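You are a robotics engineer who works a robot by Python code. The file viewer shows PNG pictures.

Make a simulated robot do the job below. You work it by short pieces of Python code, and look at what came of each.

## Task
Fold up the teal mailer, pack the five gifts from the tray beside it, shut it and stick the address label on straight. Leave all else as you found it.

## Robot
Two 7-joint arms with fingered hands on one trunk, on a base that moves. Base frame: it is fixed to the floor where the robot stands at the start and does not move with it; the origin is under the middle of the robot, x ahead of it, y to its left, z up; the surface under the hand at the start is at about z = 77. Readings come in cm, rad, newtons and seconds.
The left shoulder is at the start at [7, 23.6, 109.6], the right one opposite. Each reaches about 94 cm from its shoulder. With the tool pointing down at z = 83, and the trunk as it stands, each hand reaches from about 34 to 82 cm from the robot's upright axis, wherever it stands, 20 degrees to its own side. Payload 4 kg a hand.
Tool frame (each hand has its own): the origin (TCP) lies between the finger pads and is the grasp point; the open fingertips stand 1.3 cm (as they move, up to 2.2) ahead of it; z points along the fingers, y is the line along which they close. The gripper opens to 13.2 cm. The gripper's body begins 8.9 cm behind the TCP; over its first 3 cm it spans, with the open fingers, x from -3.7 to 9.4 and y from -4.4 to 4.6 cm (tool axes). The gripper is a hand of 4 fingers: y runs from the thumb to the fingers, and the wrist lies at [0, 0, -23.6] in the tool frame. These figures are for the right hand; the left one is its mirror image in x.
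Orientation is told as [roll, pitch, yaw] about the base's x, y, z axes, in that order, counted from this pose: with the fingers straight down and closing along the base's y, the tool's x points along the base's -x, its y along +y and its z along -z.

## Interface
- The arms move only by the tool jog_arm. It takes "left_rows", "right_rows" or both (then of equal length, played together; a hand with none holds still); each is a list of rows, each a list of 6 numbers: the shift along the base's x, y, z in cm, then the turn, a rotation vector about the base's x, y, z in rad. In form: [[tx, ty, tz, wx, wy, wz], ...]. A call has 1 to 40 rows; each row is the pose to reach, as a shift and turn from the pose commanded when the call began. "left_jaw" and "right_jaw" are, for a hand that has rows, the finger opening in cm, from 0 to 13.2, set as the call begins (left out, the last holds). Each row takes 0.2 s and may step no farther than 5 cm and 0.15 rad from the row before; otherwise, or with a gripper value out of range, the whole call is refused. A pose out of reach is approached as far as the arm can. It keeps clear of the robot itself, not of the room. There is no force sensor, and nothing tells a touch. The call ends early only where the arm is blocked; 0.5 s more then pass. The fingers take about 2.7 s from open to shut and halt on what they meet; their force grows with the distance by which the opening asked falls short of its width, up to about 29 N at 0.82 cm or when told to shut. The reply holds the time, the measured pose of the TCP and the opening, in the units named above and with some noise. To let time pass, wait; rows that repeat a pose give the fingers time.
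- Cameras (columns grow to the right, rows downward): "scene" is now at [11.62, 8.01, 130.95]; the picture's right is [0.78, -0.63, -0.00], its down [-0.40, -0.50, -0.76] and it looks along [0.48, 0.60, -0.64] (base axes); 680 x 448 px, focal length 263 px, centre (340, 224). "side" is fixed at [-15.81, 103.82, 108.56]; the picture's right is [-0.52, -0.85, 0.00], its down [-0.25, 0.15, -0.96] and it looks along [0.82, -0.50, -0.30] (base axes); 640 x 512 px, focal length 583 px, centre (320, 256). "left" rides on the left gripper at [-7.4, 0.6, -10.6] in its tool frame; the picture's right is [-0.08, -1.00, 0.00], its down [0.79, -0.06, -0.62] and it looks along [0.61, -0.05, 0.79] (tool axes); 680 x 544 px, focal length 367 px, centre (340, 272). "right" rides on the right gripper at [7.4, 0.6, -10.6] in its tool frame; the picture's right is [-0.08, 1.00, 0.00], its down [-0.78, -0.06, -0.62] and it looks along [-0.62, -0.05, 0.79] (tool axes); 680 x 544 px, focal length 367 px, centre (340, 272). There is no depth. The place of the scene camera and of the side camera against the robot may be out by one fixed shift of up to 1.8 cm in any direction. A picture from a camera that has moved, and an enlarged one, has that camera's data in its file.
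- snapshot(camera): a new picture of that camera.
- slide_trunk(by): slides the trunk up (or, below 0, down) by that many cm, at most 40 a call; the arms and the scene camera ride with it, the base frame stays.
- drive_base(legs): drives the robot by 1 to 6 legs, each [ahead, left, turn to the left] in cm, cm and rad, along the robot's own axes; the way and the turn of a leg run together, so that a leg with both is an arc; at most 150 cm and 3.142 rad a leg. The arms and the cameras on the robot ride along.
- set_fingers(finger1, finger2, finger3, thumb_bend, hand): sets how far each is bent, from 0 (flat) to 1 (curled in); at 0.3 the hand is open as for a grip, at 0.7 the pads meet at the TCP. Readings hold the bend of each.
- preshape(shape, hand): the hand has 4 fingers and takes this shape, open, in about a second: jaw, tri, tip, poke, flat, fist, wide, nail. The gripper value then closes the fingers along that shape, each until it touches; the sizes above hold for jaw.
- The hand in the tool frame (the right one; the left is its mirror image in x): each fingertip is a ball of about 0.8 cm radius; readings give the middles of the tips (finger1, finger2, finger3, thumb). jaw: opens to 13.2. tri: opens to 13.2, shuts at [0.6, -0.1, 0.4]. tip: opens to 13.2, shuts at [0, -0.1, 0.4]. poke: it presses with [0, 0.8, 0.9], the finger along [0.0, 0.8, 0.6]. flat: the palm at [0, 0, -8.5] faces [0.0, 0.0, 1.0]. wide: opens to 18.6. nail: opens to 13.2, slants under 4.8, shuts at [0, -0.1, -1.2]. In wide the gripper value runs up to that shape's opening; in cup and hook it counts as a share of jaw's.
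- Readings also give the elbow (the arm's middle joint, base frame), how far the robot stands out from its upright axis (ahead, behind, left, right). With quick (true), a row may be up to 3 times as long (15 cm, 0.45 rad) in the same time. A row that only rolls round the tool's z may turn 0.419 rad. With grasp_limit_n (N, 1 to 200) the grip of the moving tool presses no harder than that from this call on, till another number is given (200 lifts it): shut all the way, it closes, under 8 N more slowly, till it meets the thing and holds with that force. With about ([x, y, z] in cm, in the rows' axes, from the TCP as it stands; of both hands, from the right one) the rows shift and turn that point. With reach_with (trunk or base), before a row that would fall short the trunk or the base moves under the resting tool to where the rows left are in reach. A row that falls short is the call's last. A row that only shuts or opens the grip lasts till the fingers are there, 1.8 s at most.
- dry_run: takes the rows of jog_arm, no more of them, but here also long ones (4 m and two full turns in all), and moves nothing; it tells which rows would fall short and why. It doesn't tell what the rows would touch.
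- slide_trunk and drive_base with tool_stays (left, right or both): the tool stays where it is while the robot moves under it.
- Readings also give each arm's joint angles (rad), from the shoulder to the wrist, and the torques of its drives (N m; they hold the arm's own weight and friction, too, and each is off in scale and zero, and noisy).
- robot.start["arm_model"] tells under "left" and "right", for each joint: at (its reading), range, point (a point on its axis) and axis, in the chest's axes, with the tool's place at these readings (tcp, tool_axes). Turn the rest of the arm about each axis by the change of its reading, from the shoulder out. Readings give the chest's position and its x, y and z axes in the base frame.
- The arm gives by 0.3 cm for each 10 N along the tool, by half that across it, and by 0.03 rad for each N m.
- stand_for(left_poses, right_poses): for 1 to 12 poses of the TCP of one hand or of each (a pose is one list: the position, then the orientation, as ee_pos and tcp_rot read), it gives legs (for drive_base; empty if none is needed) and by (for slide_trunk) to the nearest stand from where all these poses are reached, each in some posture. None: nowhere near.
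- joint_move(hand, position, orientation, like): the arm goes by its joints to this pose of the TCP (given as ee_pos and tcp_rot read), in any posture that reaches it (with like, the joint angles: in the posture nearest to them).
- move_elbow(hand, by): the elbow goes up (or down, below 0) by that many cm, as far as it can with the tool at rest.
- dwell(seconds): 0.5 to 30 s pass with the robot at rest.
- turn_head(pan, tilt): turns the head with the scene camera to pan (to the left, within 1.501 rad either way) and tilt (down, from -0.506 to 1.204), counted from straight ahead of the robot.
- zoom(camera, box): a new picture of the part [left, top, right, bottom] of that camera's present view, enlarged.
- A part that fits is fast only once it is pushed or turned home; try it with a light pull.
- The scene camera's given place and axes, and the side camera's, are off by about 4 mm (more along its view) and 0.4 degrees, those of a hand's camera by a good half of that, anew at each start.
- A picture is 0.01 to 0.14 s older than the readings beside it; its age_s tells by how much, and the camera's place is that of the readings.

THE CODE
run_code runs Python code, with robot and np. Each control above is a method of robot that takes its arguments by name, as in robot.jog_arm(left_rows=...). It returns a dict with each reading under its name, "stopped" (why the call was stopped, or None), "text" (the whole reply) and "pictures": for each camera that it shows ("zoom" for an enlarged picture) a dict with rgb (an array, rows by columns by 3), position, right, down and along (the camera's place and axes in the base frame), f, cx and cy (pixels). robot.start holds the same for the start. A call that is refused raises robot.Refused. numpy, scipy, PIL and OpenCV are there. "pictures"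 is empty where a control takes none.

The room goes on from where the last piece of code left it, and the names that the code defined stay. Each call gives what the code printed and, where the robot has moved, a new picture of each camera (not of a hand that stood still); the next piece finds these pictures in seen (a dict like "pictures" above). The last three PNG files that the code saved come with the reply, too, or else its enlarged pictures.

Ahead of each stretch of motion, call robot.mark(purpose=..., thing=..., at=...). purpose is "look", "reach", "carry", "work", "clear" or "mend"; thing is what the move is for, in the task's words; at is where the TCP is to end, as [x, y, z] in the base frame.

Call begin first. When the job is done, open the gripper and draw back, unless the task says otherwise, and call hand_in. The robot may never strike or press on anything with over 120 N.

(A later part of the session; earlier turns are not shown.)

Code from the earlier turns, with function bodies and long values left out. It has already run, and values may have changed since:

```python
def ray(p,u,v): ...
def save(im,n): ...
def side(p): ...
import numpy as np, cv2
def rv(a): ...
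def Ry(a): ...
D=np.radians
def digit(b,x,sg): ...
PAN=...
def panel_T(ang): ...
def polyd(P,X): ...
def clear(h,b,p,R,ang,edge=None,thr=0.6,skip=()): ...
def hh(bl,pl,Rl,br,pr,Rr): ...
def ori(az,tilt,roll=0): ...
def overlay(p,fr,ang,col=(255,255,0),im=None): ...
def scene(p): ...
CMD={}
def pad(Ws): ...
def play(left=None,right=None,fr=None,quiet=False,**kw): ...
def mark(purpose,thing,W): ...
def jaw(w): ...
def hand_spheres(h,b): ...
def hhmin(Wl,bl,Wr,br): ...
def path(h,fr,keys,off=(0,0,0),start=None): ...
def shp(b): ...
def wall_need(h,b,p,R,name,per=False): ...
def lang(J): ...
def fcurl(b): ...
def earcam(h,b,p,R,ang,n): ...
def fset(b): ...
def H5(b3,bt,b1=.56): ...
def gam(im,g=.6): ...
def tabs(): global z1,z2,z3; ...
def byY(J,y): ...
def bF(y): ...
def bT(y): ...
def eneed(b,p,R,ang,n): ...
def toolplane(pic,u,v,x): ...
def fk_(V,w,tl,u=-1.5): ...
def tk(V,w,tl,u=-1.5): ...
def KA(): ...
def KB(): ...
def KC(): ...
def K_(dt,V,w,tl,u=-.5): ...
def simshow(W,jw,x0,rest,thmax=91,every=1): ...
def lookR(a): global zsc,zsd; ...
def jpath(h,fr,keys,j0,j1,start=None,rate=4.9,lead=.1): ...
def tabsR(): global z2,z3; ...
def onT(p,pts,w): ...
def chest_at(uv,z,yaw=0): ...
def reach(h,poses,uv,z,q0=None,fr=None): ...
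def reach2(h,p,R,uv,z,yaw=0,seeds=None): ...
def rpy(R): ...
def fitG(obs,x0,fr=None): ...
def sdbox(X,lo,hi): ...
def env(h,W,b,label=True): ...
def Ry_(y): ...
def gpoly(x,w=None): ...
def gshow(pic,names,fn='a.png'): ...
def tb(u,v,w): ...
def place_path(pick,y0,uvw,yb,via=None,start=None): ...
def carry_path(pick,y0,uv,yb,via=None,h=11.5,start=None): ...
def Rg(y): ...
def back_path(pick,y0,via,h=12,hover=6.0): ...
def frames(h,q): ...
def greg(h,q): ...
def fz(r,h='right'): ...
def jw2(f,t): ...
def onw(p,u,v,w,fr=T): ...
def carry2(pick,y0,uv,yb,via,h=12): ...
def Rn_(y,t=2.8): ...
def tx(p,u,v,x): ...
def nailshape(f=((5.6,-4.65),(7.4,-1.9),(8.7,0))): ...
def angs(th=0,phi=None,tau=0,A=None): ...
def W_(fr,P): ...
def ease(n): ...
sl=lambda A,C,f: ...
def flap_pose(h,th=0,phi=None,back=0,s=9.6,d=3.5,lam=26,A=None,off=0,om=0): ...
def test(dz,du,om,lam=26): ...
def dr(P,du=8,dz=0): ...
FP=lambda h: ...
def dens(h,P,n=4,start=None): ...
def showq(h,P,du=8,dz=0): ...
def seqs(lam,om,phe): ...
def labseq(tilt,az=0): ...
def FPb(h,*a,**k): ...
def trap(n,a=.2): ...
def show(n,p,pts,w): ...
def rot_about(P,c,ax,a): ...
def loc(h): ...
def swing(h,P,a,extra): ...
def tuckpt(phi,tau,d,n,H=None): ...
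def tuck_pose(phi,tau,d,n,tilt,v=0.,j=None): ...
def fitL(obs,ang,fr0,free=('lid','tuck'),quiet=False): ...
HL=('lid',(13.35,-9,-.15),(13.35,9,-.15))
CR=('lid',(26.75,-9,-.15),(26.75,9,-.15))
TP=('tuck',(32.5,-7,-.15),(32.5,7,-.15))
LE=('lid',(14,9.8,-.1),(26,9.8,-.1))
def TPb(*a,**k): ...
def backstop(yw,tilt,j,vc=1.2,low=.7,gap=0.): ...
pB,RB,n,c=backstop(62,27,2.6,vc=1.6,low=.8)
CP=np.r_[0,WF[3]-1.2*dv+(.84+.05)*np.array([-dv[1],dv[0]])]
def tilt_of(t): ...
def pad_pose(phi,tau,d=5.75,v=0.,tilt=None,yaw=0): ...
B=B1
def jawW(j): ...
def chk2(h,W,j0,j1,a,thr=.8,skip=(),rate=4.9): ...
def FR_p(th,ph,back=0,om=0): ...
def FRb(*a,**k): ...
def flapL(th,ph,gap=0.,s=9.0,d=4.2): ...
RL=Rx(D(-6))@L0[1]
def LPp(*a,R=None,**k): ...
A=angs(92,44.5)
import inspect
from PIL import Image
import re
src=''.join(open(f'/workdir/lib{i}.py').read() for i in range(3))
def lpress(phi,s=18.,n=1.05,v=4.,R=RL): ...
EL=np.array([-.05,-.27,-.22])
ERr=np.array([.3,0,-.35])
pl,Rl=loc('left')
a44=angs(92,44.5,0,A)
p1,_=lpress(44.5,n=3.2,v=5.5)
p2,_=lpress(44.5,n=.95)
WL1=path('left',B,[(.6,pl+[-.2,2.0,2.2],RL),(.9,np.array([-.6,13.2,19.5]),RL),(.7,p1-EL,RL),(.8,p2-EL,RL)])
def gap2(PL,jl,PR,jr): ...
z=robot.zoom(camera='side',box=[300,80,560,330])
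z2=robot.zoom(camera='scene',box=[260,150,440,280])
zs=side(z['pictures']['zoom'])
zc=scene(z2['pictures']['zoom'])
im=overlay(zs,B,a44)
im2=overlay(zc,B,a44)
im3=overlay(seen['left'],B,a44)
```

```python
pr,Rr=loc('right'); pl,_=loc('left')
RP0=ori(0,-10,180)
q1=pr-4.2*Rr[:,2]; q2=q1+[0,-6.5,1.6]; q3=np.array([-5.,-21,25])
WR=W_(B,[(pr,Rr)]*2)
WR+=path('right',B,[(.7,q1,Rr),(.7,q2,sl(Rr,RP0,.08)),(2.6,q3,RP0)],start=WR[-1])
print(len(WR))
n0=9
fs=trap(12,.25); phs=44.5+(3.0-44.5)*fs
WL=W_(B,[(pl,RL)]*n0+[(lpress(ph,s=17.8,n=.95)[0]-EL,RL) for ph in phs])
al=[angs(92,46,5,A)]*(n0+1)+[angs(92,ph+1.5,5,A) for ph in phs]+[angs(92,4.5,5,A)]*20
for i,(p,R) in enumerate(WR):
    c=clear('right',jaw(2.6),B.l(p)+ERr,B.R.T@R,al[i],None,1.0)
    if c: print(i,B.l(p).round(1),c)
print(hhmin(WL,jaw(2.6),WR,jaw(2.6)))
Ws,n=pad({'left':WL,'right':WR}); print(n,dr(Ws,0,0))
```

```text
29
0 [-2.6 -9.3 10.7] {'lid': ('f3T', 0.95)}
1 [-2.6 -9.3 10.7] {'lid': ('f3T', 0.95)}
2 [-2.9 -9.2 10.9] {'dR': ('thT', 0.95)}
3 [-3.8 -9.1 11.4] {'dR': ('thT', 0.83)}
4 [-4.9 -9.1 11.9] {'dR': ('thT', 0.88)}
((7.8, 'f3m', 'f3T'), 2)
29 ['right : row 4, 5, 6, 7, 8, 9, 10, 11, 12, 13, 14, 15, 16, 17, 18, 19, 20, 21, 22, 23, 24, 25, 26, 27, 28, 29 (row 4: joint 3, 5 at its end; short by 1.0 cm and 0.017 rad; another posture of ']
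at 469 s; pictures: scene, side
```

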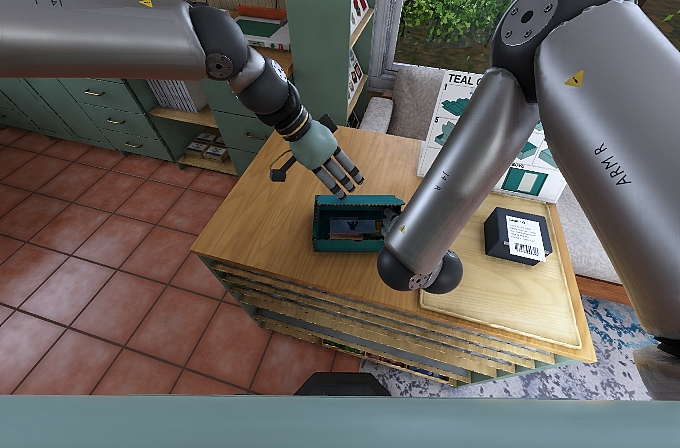

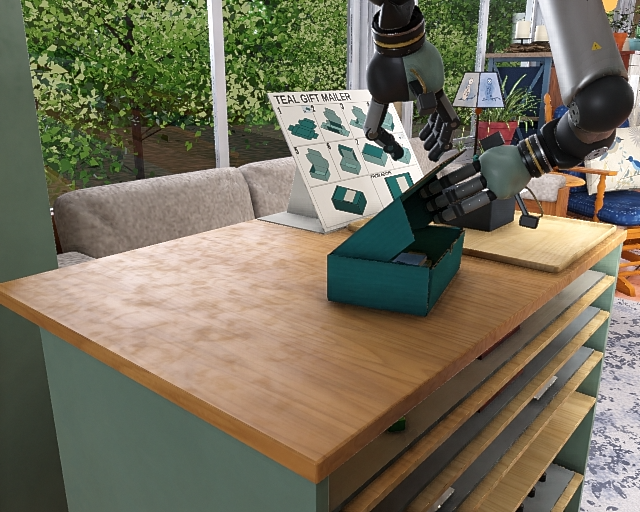

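```python
def trial(rv1,rv2,d1=4.2,side_=6.5,up=1.6,end=(-5.,-21,25),Rend=RP0,f=.0):
    R1=rv(D(np.array(rv1,float)))@Rr; R2=sl(rv(D(np.array(rv2,float)))@Rr,Rend,f)
    q1=pr-d1*Rr[:,2]; q2=q1+[0,-side_,up]
    W=W_(B,[(pr,Rr)]*2); W+=path('right',B,[(.8,q1,R1),(.7,q2,R2),(2.4,np.array(end),Rend)],start=W[-1]); return W
for a,b in [((0,8,0),(0,20,0)),((0,12,0),(0,24,0)),((0,0,8),(0,10,20)),((0,0,-8),(0,10,-10)),((8,0,0),(15,10,0)),((-8,0,0),(-15,10,0)),((0,10,6),(0,22,10)),((6,10,0),(10,22,0)),((-6,10,0),(-10,22,0))]:
    W=trial(a,b); t=dr({'right':W},0,0); t=[re.sub(r'(\d+, ){3,}','.. ',x) for x in t]
    print(a,b,len(W),t)
```

```text
(0, 8, 0) (0, 20, 0) 31 ['every row is in reach']
(0, 12, 0) (0, 24, 0) 31 ['every row is in reach']
(0, 0, 8) (0, 10, 20) 27 ['right : row .. 27 (row 4: joint 3, 5 at its end; short by 0.9 cm and 0.017 rad; another posture of the arm rea']
(0, 0, -8) (0, 10, -10) 34 ['right : row .. 11 (row 4: joint 3, 5 at its end; short by 0.6 cm and 0.017 rad; another posture of the arm reaches the last pose; with reach_with the robot looks for a pla']
(8, 0, 0) (15, 10, 0) 34 ['right : row .. 34 (row 5: joint 3, 5 at its end; short by 0.9 cm and 0.017 rad; anothe']
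(-8, 0, 0) (-15, 10, 0) 30 ['right : row .. 9 (row 4: joint 3, 5 at its end; short by 0.8 cm and 0.017 rad; another posture of the arm reaches the last pose; with reach_with the robot looks for a place from ']
(0, 10, 6) (0, 22, 10) 29 ['every row is in reach']
(6, 10, 0) (10, 22, 0) 33 ['every row is in reach']
(-6, 10, 0) (-10, 22, 0) 30 ['every row is in reach']
at 469 s; pictures: scene, side
```

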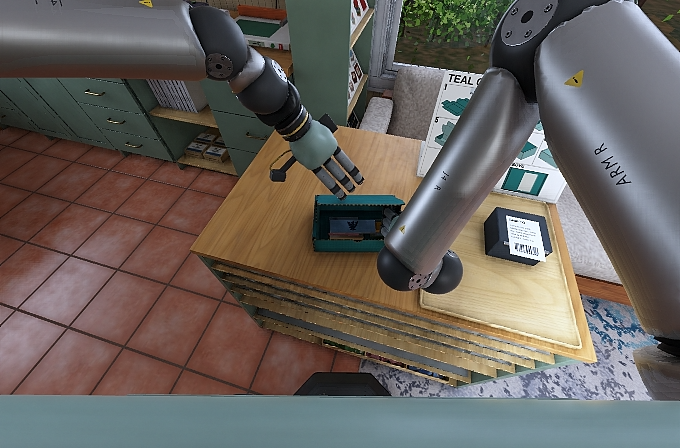

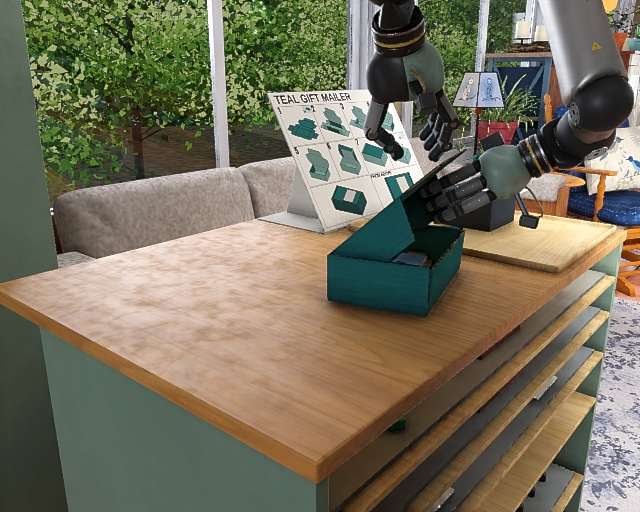

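```python
def trial2(a1,a2,d1=4.2,dn=.5,side_=7.5,up=.8,end=(-5.,-21,25),Rend=RP0):
    R1=Ry(D(a1))@Rr; R2=Ry(D(a2))@Rr
    q1=pr-d1*Rr[:,2]-[0,0,dn]; q2=q1+[0,-side_,up]
    W=W_(B,[(pr,Rr)]*2); W+=path('right',B,[(.8,q1,R1),(.8,q2,R2),(2.4,np.array(end),Rend)],start=W[-1]); return W
WR=trial2(8,14); print(len(WR))
n0=11
WL=W_(B,[(pl,RL)]*n0+[(lpress(ph,s=17.8,n=.95)[0]-EL,RL) for ph in phs])
al=[angs(92,46,6,A)]*(n0+1)+[angs(92,ph+1.5,6,A) for ph in phs]+[angs(92,4.5,6,A)]*20
for i,(p,R) in enumerate(WR):
    c=clear('right',jaw(2.6),B.l(p)+ERr,B.R.T@R,al[i],None,1.5)
    if c: print(i,B.l(p).round(1),c)
print(hhmin(WL,jaw(2.6),WR,jaw(2.6)))
Ws,n=pad({'left':WL,'right':WR}); print(n,dr(Ws,0,0))
```

```text
34
0 [-2.6 -9.3 10.7] {'lid': ('f3T', 0.95), 'tuck': ('f3d', 1.49), 'dR': ('thT', 1.01)}
1 [-2.6 -9.3 10.7] {'lid': ('f3T', 0.95), 'tuck': ('f3d', 1.49), 'dR': ('thT', 1.01)}
2 [-2.8 -9.3 10.8] {'lid': ('f3T', 1.03), 'tuck': ('f3d', 1.46), 'dR': ('thT', 0.97)}
3 [-3.3 -9.2 11.1] {'lid': ('f3T', 1.26), 'tuck': ('f3d', 1.46), 'dR': ('thT', 0.88)}
4 [-4.1 -9.1 11.4] {'dR': ('thT', 0.8)}
5 [-4.9 -9.1 11.7] {'dR': ('thT', 0.85)}
6 [-5.6 -9.2 12. ] {'dR': ('thT', 1.3)}
8 [ -6.4 -10.1  12.4] {'dR': ('f3T', 1.24)}
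9 [ -6.5 -11.3  12.6] {'dR': ('f3T', 0.9)}
10 [ -6.5 -12.8  12.7] {'dR': ('f3T', 1.35)}
((7.7, 'f3m', 'f3T'), 3)
34 ['every row is in reach']
at 469 s; pictures: scene, side
```

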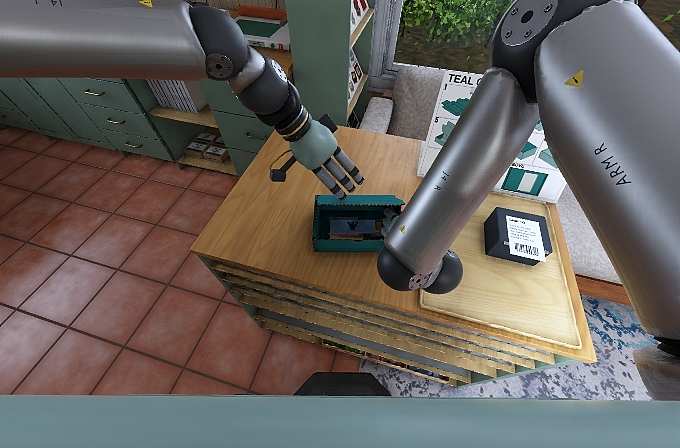

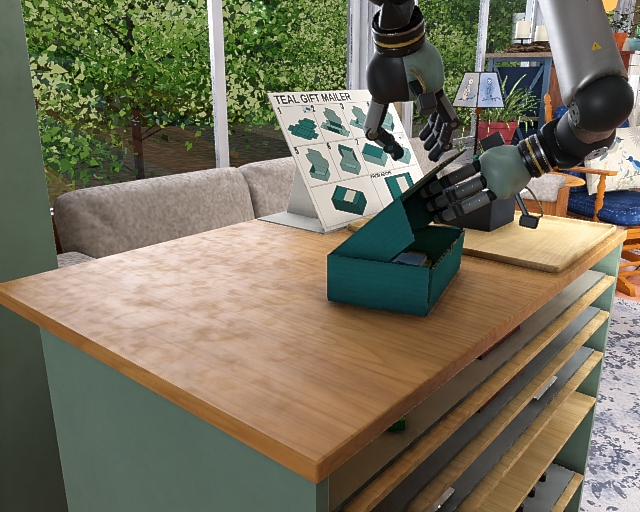

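```python
mark('clear','right dust flap',WR)
r=play(right=WR,fr=B,right_jaw=2.6)
z=robot.zoom(camera='side',box=[300,80,560,330]); 
z2=robot.zoom(camera='scene',box=[260,150,440,280]); 
```

```text
clock 476.6
right tcp [ -4.62 -21.08  24.63] err [ 0.38 -0.08 -0.37] rot err [-0.06  0.03 -0.11] w 2.73 [0.63, 0.62, 0.62, 0.61]
   tips [[-6.64, -23.33, 24.46], [-6.8, -21.02, 24.43], [-6.75, -18.77, 24.49], [-2.42, -21.05, 23.83]] 
   q [2.321, 0.574, -2.323, 1.747, -1.276, 0.703, -0.607] tq [16.04, -2.76, 5.49, -5.83, -0.47, 0.34, 0.12]
at 477 s; pictures: scene, right, side, 822_zoom.png, 823_zoom.png
```

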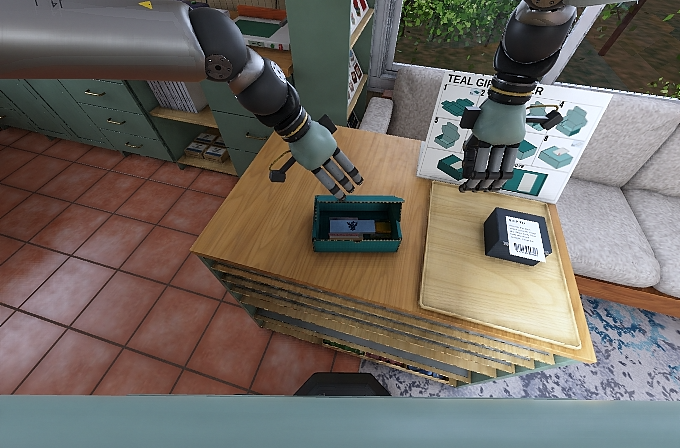

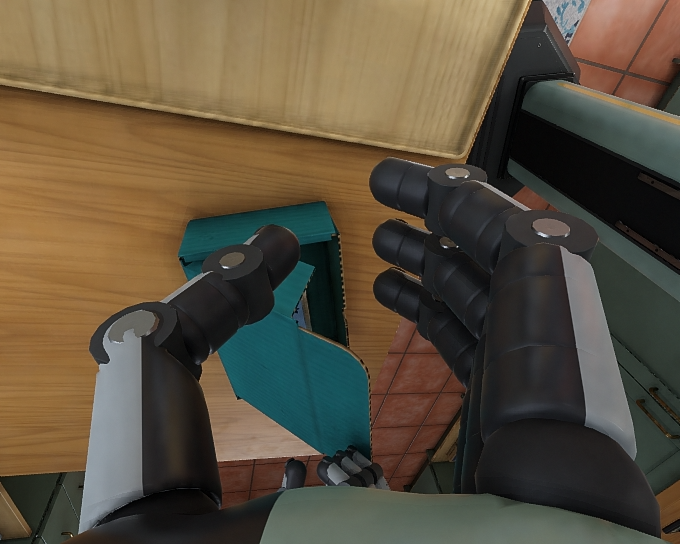

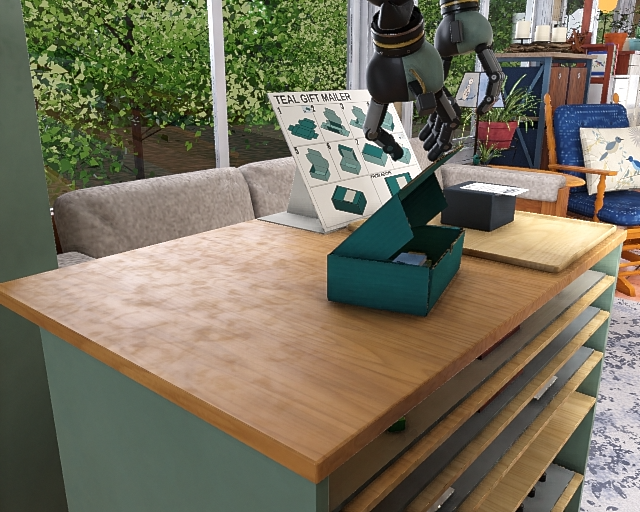

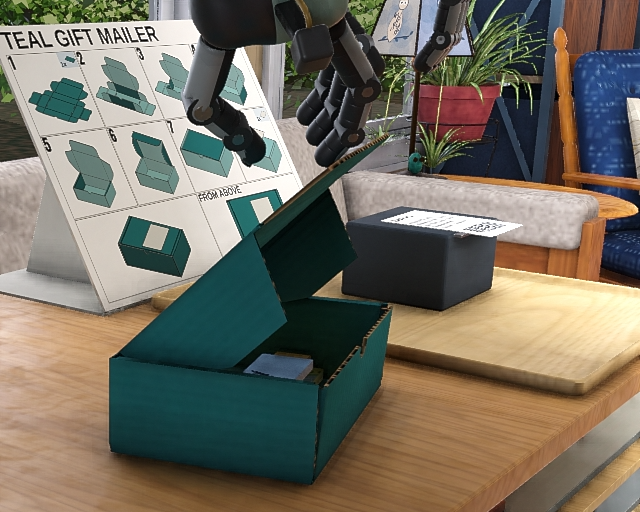

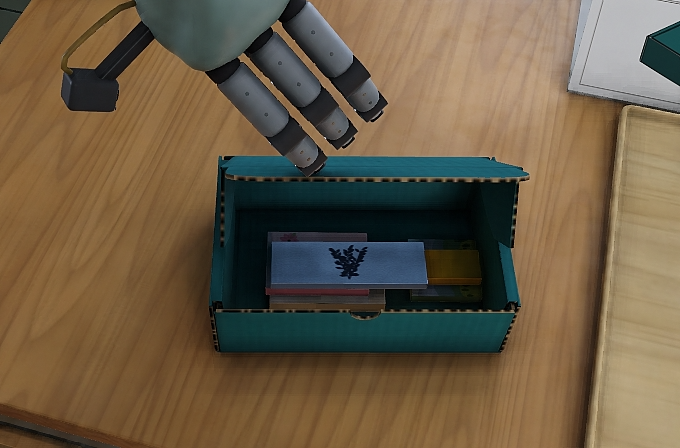

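```python
z3=robot.zoom(camera='right',box=[160,180,400,372])['pictures']['zoom']
z4=scene(robot.zoom(camera='scene',box=[360,185,420,255])['pictures']['zoom'])
a46=angs(92,46,6,A)
save(gam(z3['rgb']),'o1'); save(gam(z4['rgb']),'o2'); save(overlay(z4,B,a46,im=gam(z4['rgb'])),'o3')
```

```text
Traceback (most recent call last):
  File "code261", line 5, in <module>
    save(gam(z3['rgb']),'o1'); save(gam(z4['rgb']),'o2'); save(overlay(z4,B,a46,im=gam(z4['rgb'])),'o3')
    ~~~~^^^^^^^^^^^^^^^^^^^^^
  File "code4", line 35, in save
    def save(im,n): Image.fromarray(im).save(n)
                    ~~~~~~~~~~~~~~~~~~~~~~~~^^^
ValueError: unknown file extension:
at 477 s; pictures: 825_zoom.png, 826_zoom.png
```

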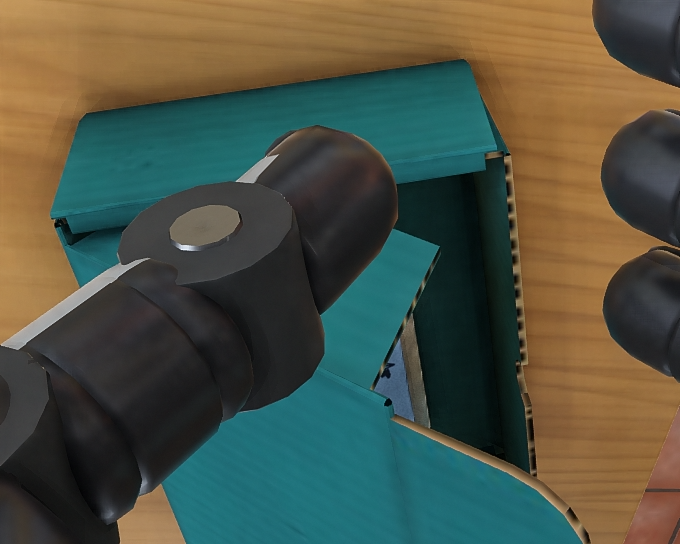

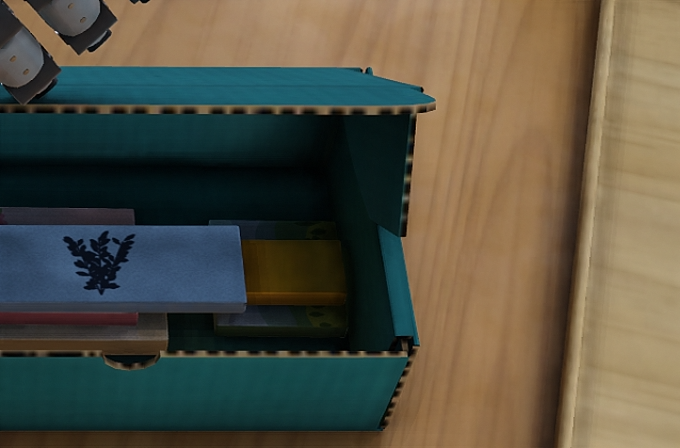

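```python
fs=trap(13,.25); phs=44.5+(0.8-44.5)*fs
WL=W_(B,[(lpress(ph,s=18-.2*f,n=.95)[0]-EL+[.15*f,0,0],RL) for ph,f in zip(phs,fs)])
print(dr({'left':WL},0,0))
mark('work','teal mailer lid',WL)
r=play(left=WL,fr=B)
z=robot.zoom(camera='side',box=[300,130,560,338]); 
z2=robot.zoom(camera='scene',box=[260,160,440,290]); 
```

```text
['every row is in reach']
clock 479.7
left tcp [-7.33  3.52  8.98] err [-0.15 -0.11 -0.01] rot err [ 0.05 -0.42  0.15] w 2.42 [0.62, 0.62, 0.62, 0.63]
   tips [[-10.27, 4.2, 7.96], [-9.12, 2.39, 9.12], [-8.13, 0.67, 10.05], [-5.57, 4.12, 8.29]] 
   q [1.784, 0.599, -2.082, 2.0, -0.593, 0.094, 0.323] tq [13.99, -1.19, 7.2, 1.53, 0.28, 0.23, -0.06]
at 480 s; pictures: scene, left, side, 829_zoom.png, 830_zoom.png
```

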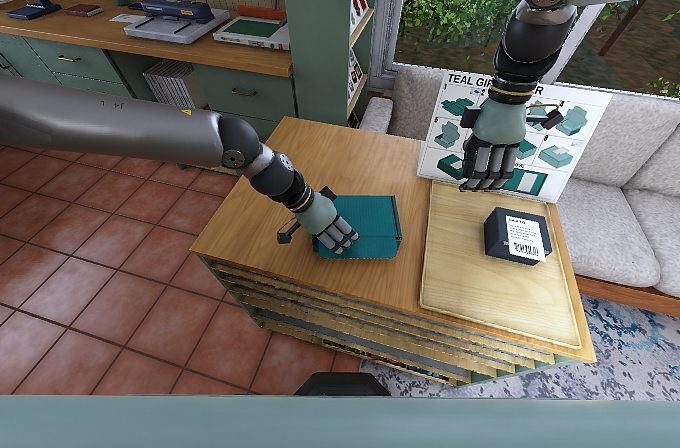

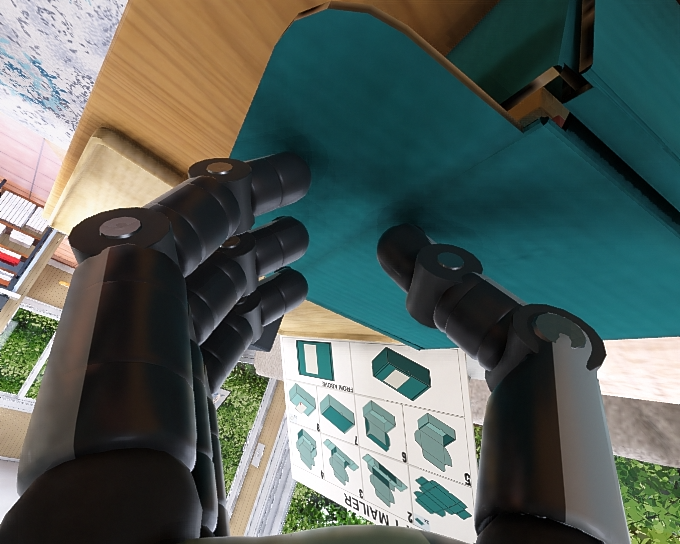

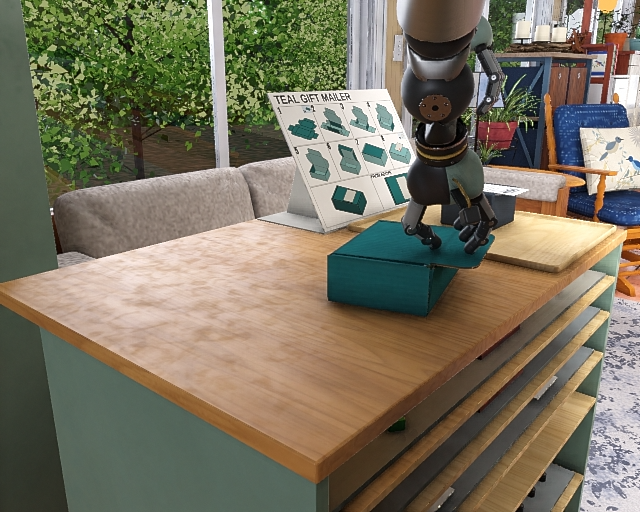

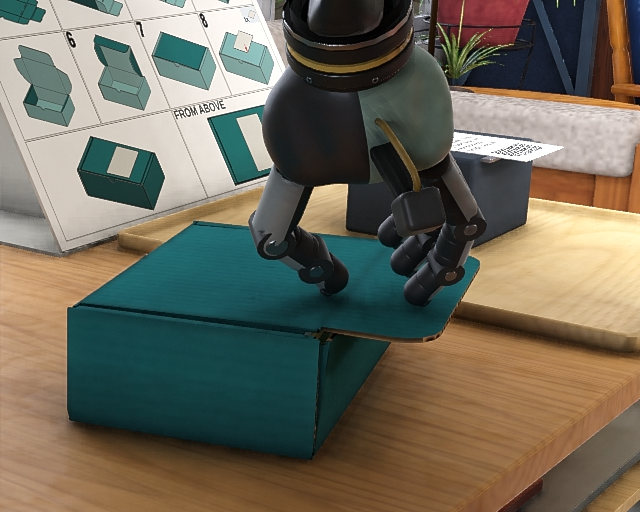

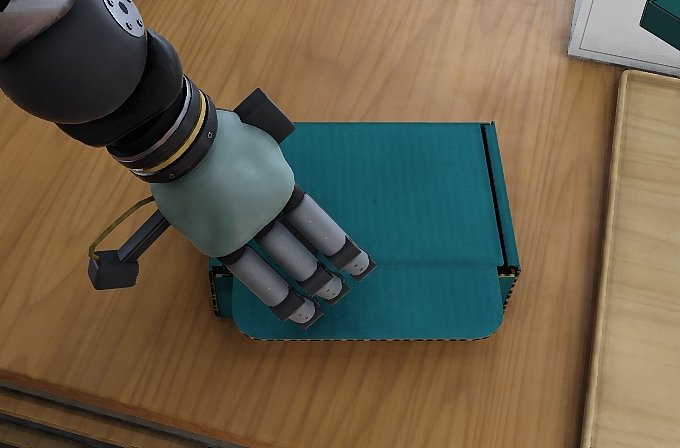

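```python
zl=robot.zoom(camera='left',box=[440,0,680,192])['pictures']['zoom']
zr=robot.zoom(camera='right',box=[160,170,460,410])['pictures']['zoom']
zs=side(robot.zoom(camera='side',box=[400,235,480,299])['pictures']['zoom'])
a1=angs(92,1.5,2,A)
save(gam(zl['rgb']),'o1.png'); save(overlay(zr,B,a1,im=gam(zr['rgb'])),'o2.png'); save(gam(zs['rgb']),'o3.png')
```

```text
at 480 s; pictures: o1.png, o2.png, o3.png
```

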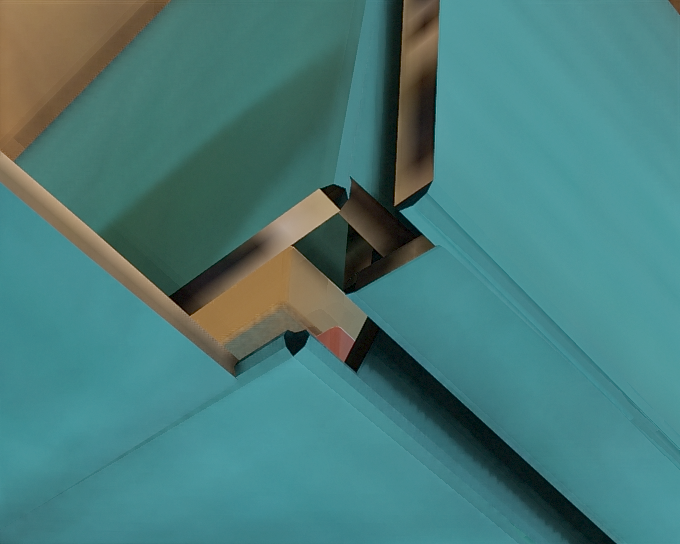

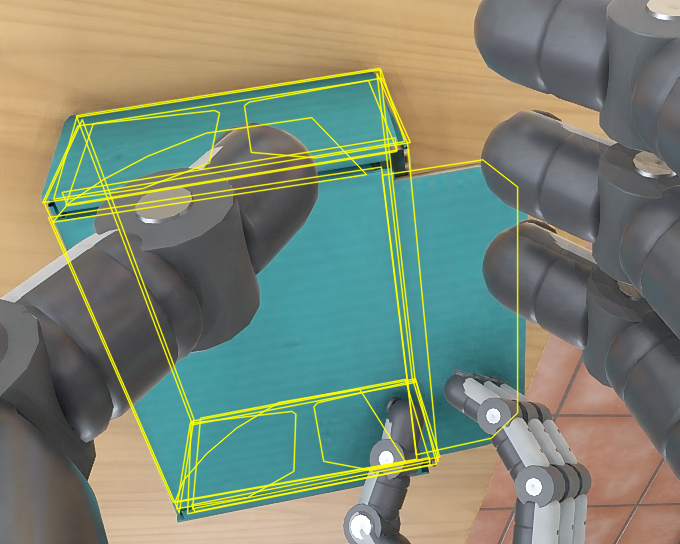

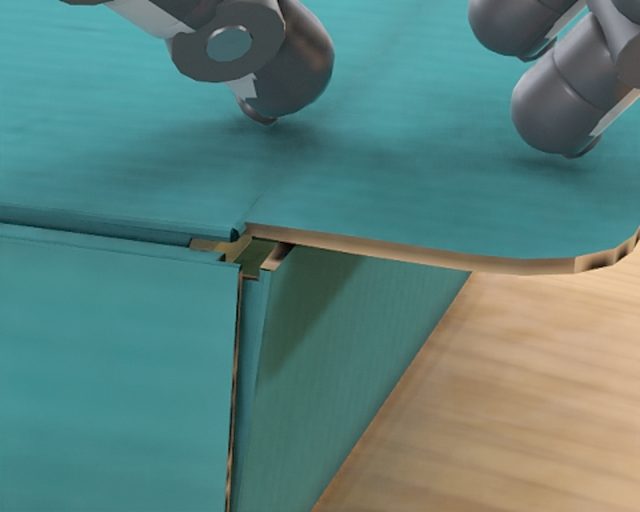

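```python
def tri2(obs,fr=None):
    M=np.zeros((3,3));b=np.zeros(3);rs=[]
    for p,u,v in obs:
        o,d=ray(p,u,v); d=d/np.linalg.norm(d); P=np.eye(3)-np.outer(d,d); M+=P;b+=P@o;rs.append((o,P))
    x=np.linalg.solve(M,b); return (fr or B).l(x).round(2),[round(float(np.linalg.norm(P@(x-o))),2) for o,P in rs]
print('lid corner',tri2([(zl,295,343),(zs,235,235)]))
print('tuck root top',tri2([(zl,236,376),(zs,246,223)]))
print('front wall top-left',tri2([(zl,333,195),(zs,266,268)]))
print('outer wall front top',tri2([(zl,430,185),(zs,238,266)]))
print(r['left_fingertips'],r['left_bend'])
```

```text
lid corner (array([-6.3 , 10.17,  7.08]), [0.1, 0.1])
tuck root top (array([-6.37,  9.71,  7.14]), [0.09, 0.09])
front wall top-left (array([-7.01, 10.94,  6.83]), [0.07, 0.07])
outer wall front top (array([-6.69, 11.42,  6.96]), [0.06, 0.06])
[[-2.37, 2.09, 0.47], [0.07, 2.07, 0.49], [2.26, 2.1, 0.65], [0.04, -1.96, 0.27]] [0.62, 0.62, 0.62, 0.63]
at 480 s; pictures: none, as the robot has not moved
```

```python
fs=trap(12,.25); phs=0.8+(47-0.8)*fs
WL=W_(B,[(lpress(ph,s=17.8+.2*f,n=.95)[0]-EL+[.15*(1-f),0,0],RL) for ph,f in zip(phs,fs)])
mark('clear','teal mailer lid',WL)
r=play(left=WL,fr=B)
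z=robot.zoom(camera='side',box=[300,110,560,318]); 
z2=robot.zoom(camera='scene',box=[260,150,440,280]); 
```

```text
clock 482.7
left tcp [-1.1   3.67 21.48] err [ 0.02  0.03 -0.12] rot err [-0.14 -0.   -0.04] w 2.46 [0.62, 0.62, 0.62, 0.62]
   tips [[-4.06, 4.36, 20.48], [-2.9, 2.54, 21.63], [-1.91, 0.82, 22.57], [0.87, 4.34, 20.48]] 
   q [1.995, 0.574, -1.986, 1.845, -0.723, 0.407, 0.38] tq [17.87, -1.59, 10.5, -0.93, 1.22, 0.25, -0.1]
at 483 s; pictures: scene, left, side, 836_zoom.png, 837_zoom.png
```

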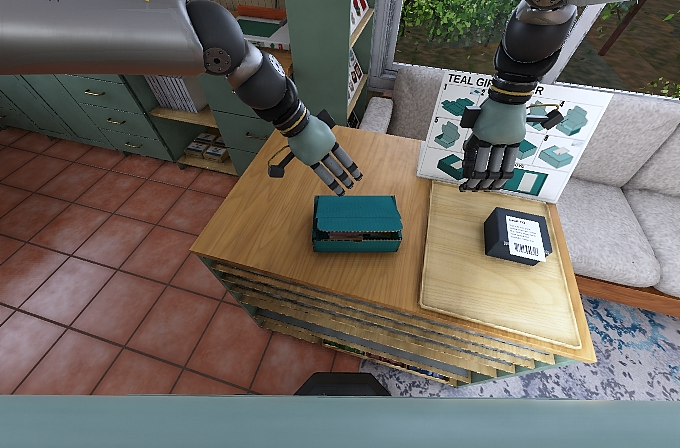

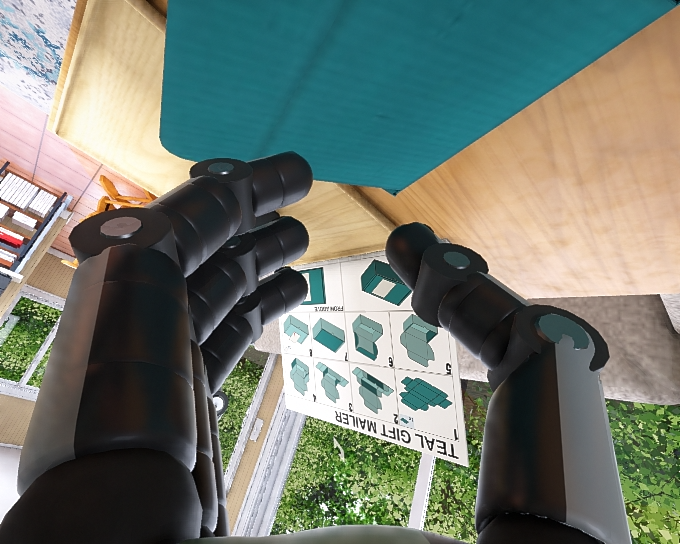

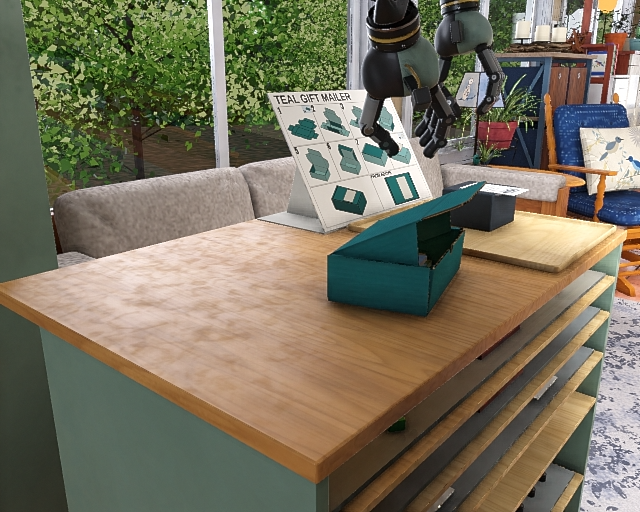

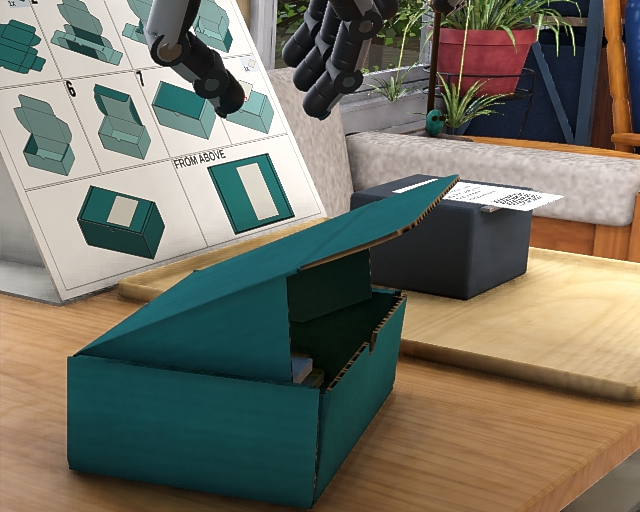

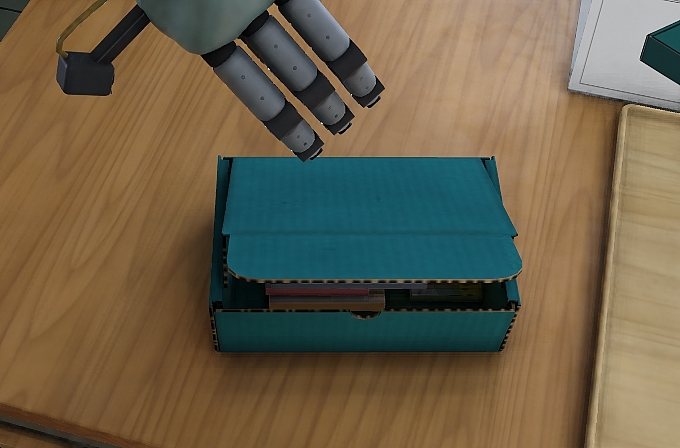

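```python
print(HL,CR,TP,LE)
zs=side(z['pictures']['zoom']); zc=scene(z2['pictures']['zoom'])
zr=robot.zoom(camera='right',box=[160,170,460,410])['pictures']['zoom']
a27=angs(92,27,6,A)
save(overlay(zs,B,a27,im=gam(zs['rgb'])),'o1.png'); save(overlay(zc,B,a27,im=gam(zc['rgb'])),'o2.png'); save(overlay(zr,B,a27,im=gam(zr['rgb'])),'o3.png')
```

```text
('lid', (13.35, -9, -0.15), (13.35, 9, -0.15)) ('lid', (26.75, -9, -0.15), (26.75, 9, -0.15)) ('tuck', (32.5, -7, -0.15), (32.5, 7, -0.15)) ('lid', (14, 9.8, -0.1), (26, 9.8, -0.1))
at 483 s; pictures: o1.png, o2.png, o3.png
```

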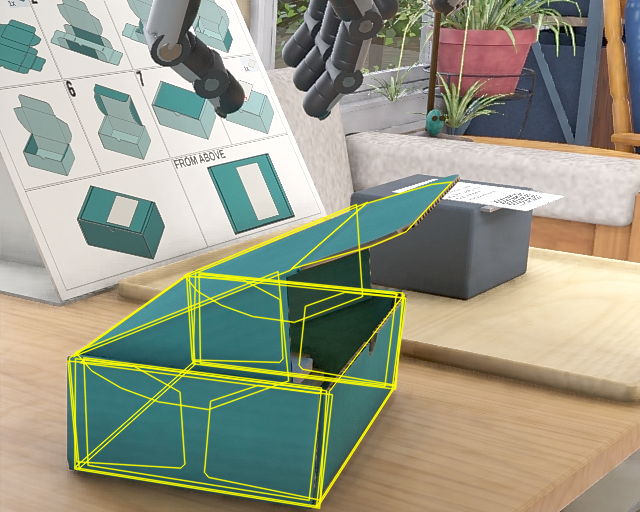

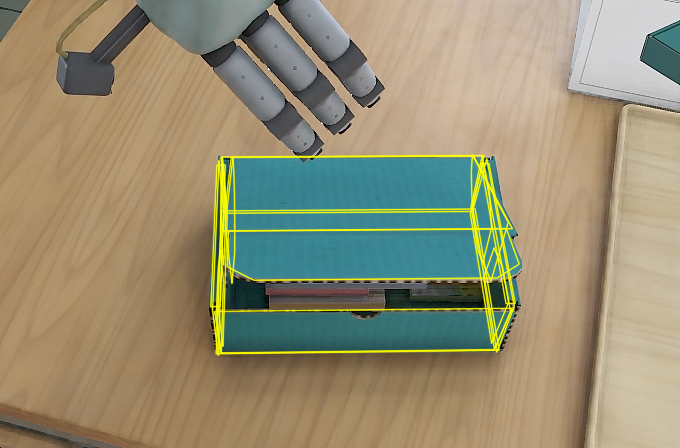

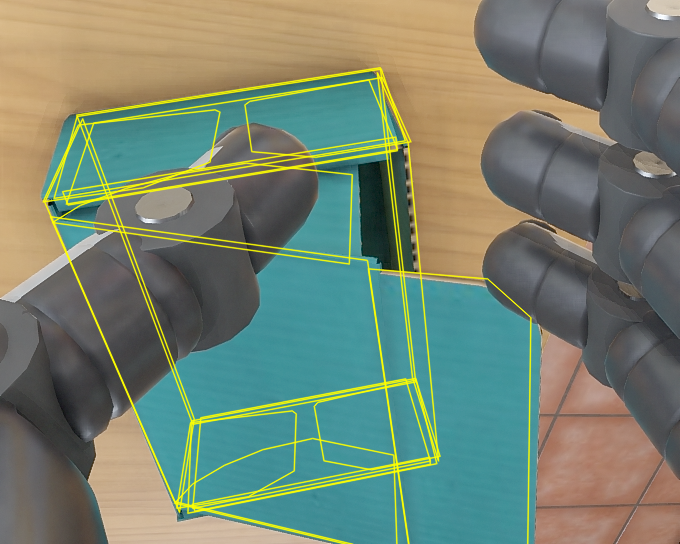

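```python
lc=seen['left']
print('R lid corner',tri2([(zr,376,259),(zc,517,236)]))
print('L lid corner',tri2([(zs,288,273),(zc,223,236)]))
print('R tuck root',tri2([(zr,382,270),(zc,513,238)]))
print('hinge R',tri2([(zr,55,219),(zc,483,157)]))
print('hinge L',tri2([(zs,76,355),(zc,232,157)]))
def line_uw(obs):
    "a line along v: intersect the rays in the u,w plane"
    Am=[];b=[]
    for p,u,v in obs:
        o,d=ray(p,u,v); o=B.l(o); d=B.R.T@d; n=np.array([d[2],-d[0]]); n/=np.linalg.norm(n); Am.append(n); b.append(n@o[[0,2]])
    x,*_=np.linalg.lstsq(np.array(Am),np.array(b),rcond=None); return x.round(2),(np.array(Am)@x-b).round(2)
print('tip top edge',line_uw([(zr,540,370),(zc,370,279),(zs,432,206),(lc,164,70)]))
print('crease',line_uw([(zr,398,400),(zc,370,234),(lc,300,80)]))
print('hinge',line_uw([(zr,140,412),(zc,370,157),(lc,520,110)]))
print('model tip',tuckpt(27,6,5.75,.15).round(2),'crease',tuckpt(27,6,0,.15).round(2))
```

```text
R lid corner (array([-4.92, -9.84, 12.52]), [0.17, 0.17])
L lid corner (array([-4.53,  9.69, 12.29]), [0.16, 0.16])
R tuck root (array([-5.12, -9.47, 12.67]), [0.24, 0.24])
hinge R (array([  6.88, -10.17,   7.18]), [0.16, 0.16])
hinge L (array([7.36, 9.63, 6.55]), [0.03, 0.03])
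tip top edge (array([-10.18,  14.99]), array([ 0.08,  0.06, -0.06, -0.08]))
crease (array([-4.87, 12.57]), array([-0.03, -0.  ,  0.03]))
hinge (array([7.16, 6.8 ]), array([-0.05, -0.06,  0.11]))
model tip [-9.73 14.85] crease [-4.37 12.79]
at 483 s; pictures: none, as the robot has not moved
```

```python
A=dict(A); A['back']=87.7; A['lid']=180-87.7-26
PT=panel_T(A); Rp,t=PT['lid']; print('model hinge',(Rp@np.array([13.35,0,0])+t).round(2)); 
HNG=Rp@np.array([13.35,0,0])+t
print('tip',tuckpt(26,1.5,5.75,.15).round(2),'crease',tuckpt(26,1.5,0,.15).round(2))
for yw,tl,j in ((28,27,2.6),(28,33,2.6),(20,33,2.6),(35,33,2.6)):
    for vc in (0.,):
        p,R,nm,X=backstop(yw,tl,j,vc=vc); 
        S,N=hand_spheres('left',jaw(j)); XX=S[:,:3]@R.T+p
        near=[(N[i],XX[i].round(1).tolist(),round(XX[i,0]-S[i,3],2)) for i in np.argsort(XX[:,0]-S[:,3])[:5]]
        print(yw,tl,j,p.round(2),nm,X,near)
        for ph,ta,ti in ((26,2,0),(40,100,21)):
            q,Q=pad_pose(ph,ta,v=-1,tilt=ti); print('    ',hh(jaw(j),p,R,jawW(18.6),q,Q))
print(RB)
```

```text
model hinge [7.16 0.   6.59]
tip [-10.06  14.99] crease [-4.82 12.61]
28 27 2.6 [12.    0.41  2.71] f1m [8.1 0.  7.1] [('cam', [4.7, 8.4, 11.4], np.float64(2.84)), ('cam', [7.3, 7.5, 12.6], np.float64(6.1)), ('f1m', [8.0, 0.2, 8.1], np.float64(6.83)), ('f1p', [8.1, 0.8, 8.8], np.float64(7.09)), ('palm', [8.9, 4.9, 14.8], np.float64(7.12))]
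     ('palm', 'thT', 1.9)
     ('palm', 'thT', 1.8)
28 33 2.6 [11.94  0.25  2.87] f1m [8.2 0.  6.2] [('cam', [4.7, 9.1, 10.7], np.float64(2.78)), ('cam', [7.2, 8.3, 11.9], np.float64(6.04)), ('f1m', [7.9, 0.6, 8.3], np.float64(6.77)), ('f1p', [8.0, 1.3, 8.9], np.float64(7.03)), ('palm', [8.9, 5.9, 14.4], np.float64(7.06))]
     ('palm', 'thT', 2.7)
     ('palm', 'thT', 2.7)
20 33 2.6 [11.67  0.95  2.94] f1d [8.4 0.  5.5] [('cam', [4.0, 9.0, 11.3], np.float64(2.14)), ('cam', [6.8, 8.5, 12.4], np.float64(5.57)), ('f1m', [8.1, 0.9, 8.6], np.float64(6.91)), ('palm', [8.8, 5.1, 12.9], np.float64(7.03)), ('palm', [8.8, 6.3, 14.7], np.float64(7.03))]
     ('f2p', 'thT', 3.1)
     ('palm', 'thT', 3.3)
35 33 2.6 [12.32 -0.46  2.79] f1m [8.2 0.  6.9] [('cam', [5.5, 9.1, 10.2], np.float64(3.61)), ('cam', [7.9, 8.1, 11.6], np.float64(6.68)), ('f1m', [8.0, 0.3, 7.9], np.float64(6.86)), ('f1p', [8.2, 1.0, 8.6], np.float64(7.14)), ('f1m', [8.2, 0.0, 6.9], np.float64(7.26))]
     ('palm', 'thT', 2.2)
     ('palm', 'thT', 2.1)
[[ 0.47 -0.88  0.  ]
 [-0.79 -0.42 -0.45]
 [ 0.4   0.21 -0.89]]
at 483 s; pictures: none, as the robot has not moved
```

```python
print(jaw(2.6)[0],jaw(2.6)[3]); print(jaw(7)[0]); print(jawW(2.6)[0], jawW(7)[0], jawW(13.2)[0], jawW(18.6)[0])
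m=re.search(r'^def digit\(.*?(?=^\S)',src+'\nX',re.S|re.M); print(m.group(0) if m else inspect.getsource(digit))
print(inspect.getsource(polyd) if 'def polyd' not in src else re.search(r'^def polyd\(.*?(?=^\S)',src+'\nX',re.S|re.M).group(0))
S,N=hand_spheres('left',jaw(2.6)); 
for s_,n_ in zip(S[:12],N[:12]): print(n_,s_.round(2),(RB@s_[:3]).round(2))
print(PAN['back'])
```

```text
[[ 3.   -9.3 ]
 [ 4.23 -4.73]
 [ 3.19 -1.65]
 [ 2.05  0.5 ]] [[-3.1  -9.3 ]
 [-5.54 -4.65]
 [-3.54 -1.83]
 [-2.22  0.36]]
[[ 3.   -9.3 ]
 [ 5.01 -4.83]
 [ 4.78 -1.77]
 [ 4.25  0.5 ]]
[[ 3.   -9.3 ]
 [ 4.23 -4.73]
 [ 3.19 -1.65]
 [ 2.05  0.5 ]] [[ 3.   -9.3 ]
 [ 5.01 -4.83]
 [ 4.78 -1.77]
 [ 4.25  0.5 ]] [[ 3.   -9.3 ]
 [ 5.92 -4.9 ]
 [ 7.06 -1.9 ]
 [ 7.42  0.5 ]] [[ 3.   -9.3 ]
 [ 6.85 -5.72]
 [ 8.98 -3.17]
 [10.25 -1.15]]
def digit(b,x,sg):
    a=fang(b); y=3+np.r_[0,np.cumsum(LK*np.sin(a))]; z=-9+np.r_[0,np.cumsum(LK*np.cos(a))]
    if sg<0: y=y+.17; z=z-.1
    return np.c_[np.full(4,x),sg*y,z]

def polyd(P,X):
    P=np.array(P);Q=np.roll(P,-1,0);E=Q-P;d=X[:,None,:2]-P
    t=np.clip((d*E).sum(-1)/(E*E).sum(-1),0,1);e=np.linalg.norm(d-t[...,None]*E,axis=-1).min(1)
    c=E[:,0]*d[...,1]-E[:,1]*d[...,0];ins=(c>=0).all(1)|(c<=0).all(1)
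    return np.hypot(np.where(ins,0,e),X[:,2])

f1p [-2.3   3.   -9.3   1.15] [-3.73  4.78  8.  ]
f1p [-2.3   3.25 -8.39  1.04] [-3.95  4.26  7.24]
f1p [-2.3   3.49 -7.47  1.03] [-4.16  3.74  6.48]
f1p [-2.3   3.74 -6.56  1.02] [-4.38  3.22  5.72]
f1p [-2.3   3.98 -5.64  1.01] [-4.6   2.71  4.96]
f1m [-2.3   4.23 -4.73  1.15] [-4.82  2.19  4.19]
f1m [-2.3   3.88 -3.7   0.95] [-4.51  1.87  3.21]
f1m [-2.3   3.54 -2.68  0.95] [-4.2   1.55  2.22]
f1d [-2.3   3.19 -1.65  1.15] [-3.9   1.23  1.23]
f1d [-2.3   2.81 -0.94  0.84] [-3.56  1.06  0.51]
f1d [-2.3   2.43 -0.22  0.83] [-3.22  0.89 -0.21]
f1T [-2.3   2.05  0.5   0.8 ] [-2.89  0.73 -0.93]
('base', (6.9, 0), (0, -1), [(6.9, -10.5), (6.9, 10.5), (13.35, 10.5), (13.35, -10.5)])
at 483 s; pictures: none, as the robot has not moved
```

```python
for yw,tl,j in ((62,27,2.6),(62,33,2.6),(62,38,2.6),(75,33,2.6),(85,33,2.6)):
    for vc in (0.,):
        p,R,nm,X=backstop(yw,tl,j,vc=vc); 
        S,N=hand_spheres('left',jaw(j)); XX=S[:,:3]@R.T+p
        near=[(N[i],XX[i].round(1).tolist(),float(round(XX[i,0]-S[i,3],2))) for i in np.argsort(XX[:,0]-S[:,3])[:4]]
        print(yw,tl,j,p.round(2),nm,X,near, clear('left',jaw(j),p,R,angs(92,45,90,A),None,1.5))
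        for v in (-1.,-2.):
          for ph,ta,ti in ((26,2,0),(40,100,21)):
            q,Q=pad_pose(ph,ta,v=v,tilt=ti); print('    ',v,hh(jaw(j),p,R,jawW(18.6),q,Q),end='')
        print()
```

```text
62 27 2.6 [13.27 -2.19  2.43] f1m [8.5 0.  6.6] [('cam', [9.0, 9.0, 9.5], 7.13), ('f1m', [8.5, 0.0, 6.6], 7.31), ('f1p', [8.7, 0.5, 7.4], 7.67), ('f1m', [8.8, -0.3, 5.6], 7.81)] {'back': ('f1m', 0.0), 'lid': ('f1m', -0.0), 'dL': ('cam', 1.45), 'table': ('f1T', 0.7)}
     -1.0 ('palm', 'thT', 0.4)     -1.0 ('palm', 'thT', -0.1)     -2.0 ('palm', 'thT', 0.8)     -2.0 ('palm', 'thT', 0.7)
62 33 2.6 [13.27 -2.61  2.5 ] f1m [8.5 0.  6.4] [('cam', [9.0, 9.2, 8.4], 7.13), ('f1m', [8.5, 0.0, 6.4], 7.3), ('f1p', [8.7, 0.6, 7.1], 7.66), ('f1m', [8.8, -0.4, 5.5], 7.81)] {'back': ('f1m', 0.0), 'lid': ('f1m', 0.0), 'eBL': ('cam', 1.02), 'dL': ('cam', 0.61), 'oL': ('cam', 1.11), 'sL': ('cam', 1.1), 'iL': ('cam', 1.1), 'table': ('f1T', 0.7)}
     -1.0 ('palm', 'thT', 0.7)     -1.0 ('palm', 'thT', 0.8)     -2.0 ('palm', 'thT', 1.3)     -2.0 ('palm', 'thT', 1.6)
62 38 2.6 [ 13.28 -12.29   2.55] cam [9.  0.  7.4] [('cam', [9.0, 0.0, 7.4], 7.14), ('f1m', [8.5, -9.3, 6.3], 7.31), ('f1p', [8.7, -8.7, 6.9], 7.67), ('f1m', [8.8, -9.8, 5.3], 7.82)] {'back': ('cam', -0.0), 'lid': ('cam', -0.0), 'eBR': ('f1m', 0.48), 'dR': ('f1m', 0.22), 'oR': ('f1m', 0.8), 'sR': ('f1m', 0.77), 'iR': ('f1m', 0.74), 'table': ('f1T', 0.7)}
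     -1.0 ('wrist', 'thT', 0.1)     -1.0 ('wrist', 'thT', -3.0)     -2.0 ('wrist', 'thT', -0.1)     -2.0 ('wrist', 'thT', -3.0)
75 33 2.6 [13.13 -3.52  2.84] f1m [8.4 0.  6.2] [('f1m', [8.4, 0.0, 6.2], 7.29), ('f1p', [8.7, 0.6, 6.9], 7.67), ('f1m', [8.8, -0.5, 5.3], 7.83), ('f2m', [9.0, -1.9, 7.4], 7.89)] {'back': ('f1m', -0.0), 'lid': ('f1m', 0.05), 'table': ('f1T', 0.7)}
     -1.0 ('palm', 'thT', -0.2)     -1.0 ('palm', 'thT', 0.5)     -2.0 ('palm', 'thT', 0.4)     -2.0 ('palm', 'thT', 1.3)
85 33 2.6 [12.85 -4.19  3.07] f1m [8.4 0.  6. ] [('f1m', [8.4, 0.0, 6.0], 7.29), ('f2m', [8.6, -1.9, 7.2], 7.49), ('f1p', [8.7, 0.5, 6.7], 7.67), ('f3m', [8.8, -3.8, 8.5], 7.69)] {'back': ('f1m', 0.0), 'lid': ('f1m', 0.11), 'table': ('f1T', 0.7)}
     -1.0 ('palm', 'thT', -0.7)     -1.0 ('palm', 'thT', 0.4)     -2.0 ('palm', 'thT', -0.2)     -2.0 ('palm', 'thd', 1.1)
at 483 s; pictures: none, as the robot has not moved
```

```python
pB2,RB2,nm,X=backstop(62,31,2.6,vc=.8,gap=.05); print(pB2,nm,X)
EL=np.array([0,-.15,-.18]); VP=-1.8
WL=path('left',B,[(1.1,np.array([10.5,1.5,18.5]),sl(RL,RB2,.5)),(.9,pB2+[2.0,0,6.5]-EL,RB2),(.7,pB2+[1.3,0,.9]-EL,RB2),(.7,pB2-EL,RB2)])
def tipP(r,be): return np.array([HNG[0]-r*np.cos(D(be)),HNG[2]+r*np.sin(D(be))])
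def padP(q,tilt,v=None):
    R=ori(0,tilt,180); return np.array([q[0],VP if v is None else v,q[1]])-R@CP,R
q0=tuckpt(26,1.5,5.75,.1); print(q0)
pre,Rpre=padP(q0+1.3*np.array([-.5,.87]),0)
WR=path('right',B,[(1.2,np.array([-4.5,-16,24.]),ori(0,-8,180)),(1.8,pre+[-1,-2.,4.5]-ERr,ori(0,-2,180)),(1.2,pre-ERr,Rpre)])
a26=angs(92,26,1.5,A)
print(len(WL),len(WR))
for i,(p,R) in enumerate(WL):
    c=clear('left',jaw(2.6),B.l(p)+EL,B.R.T@R,a26,None,1.2)
    if c: print('L',i,B.l(p).round(1),c)
chk2('right',[(p+B.R@ERr,R) for p,R in WR],2.6,18.6,a26,1.5)
print(hhmin(WL,jaw(2.6),WR,jawW(18.6)))
Ws,n=pad({'left':WL,'right':WR}); print(n,dr(Ws,0,0))
```

```text
(h, W, b, label=True)
[13.32 -1.67  2.48] f1m [8.5 0.8 6.5]
[-10.08  14.94]
17 21
L 14 [14.  -1.5  3. ] {'back': ('f1m', 0.72), 'lid': ('f1m', 0.72), 'table': ('f1T', 1.03)}
L 15 [13.5 -1.5  2.7] {'back': ('f1m', 0.25), 'lid': ('f1m', 0.25), 'dL': ('cam', 1.14), 'table': ('f1T', 0.79)}
L 16 [13.3 -1.5  2.7] {'back': ('f1m', 0.05), 'lid': ('f1m', 0.05), 'eBL': ('cam', 1.1), 'dL': ('cam', 0.93), 'oL': ('cam', 1.1), 'table': ('f1T', 0.7)}
right 19 18.6 {'tuck': ('f1T', 1.3)}
right 20 18.6 {'tuck': ('f1d', 1.1)}
((2.8, 'thT', 'palm'), 20)
21 ['every row is in reach']
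at 483 s; pictures: scene, side
```

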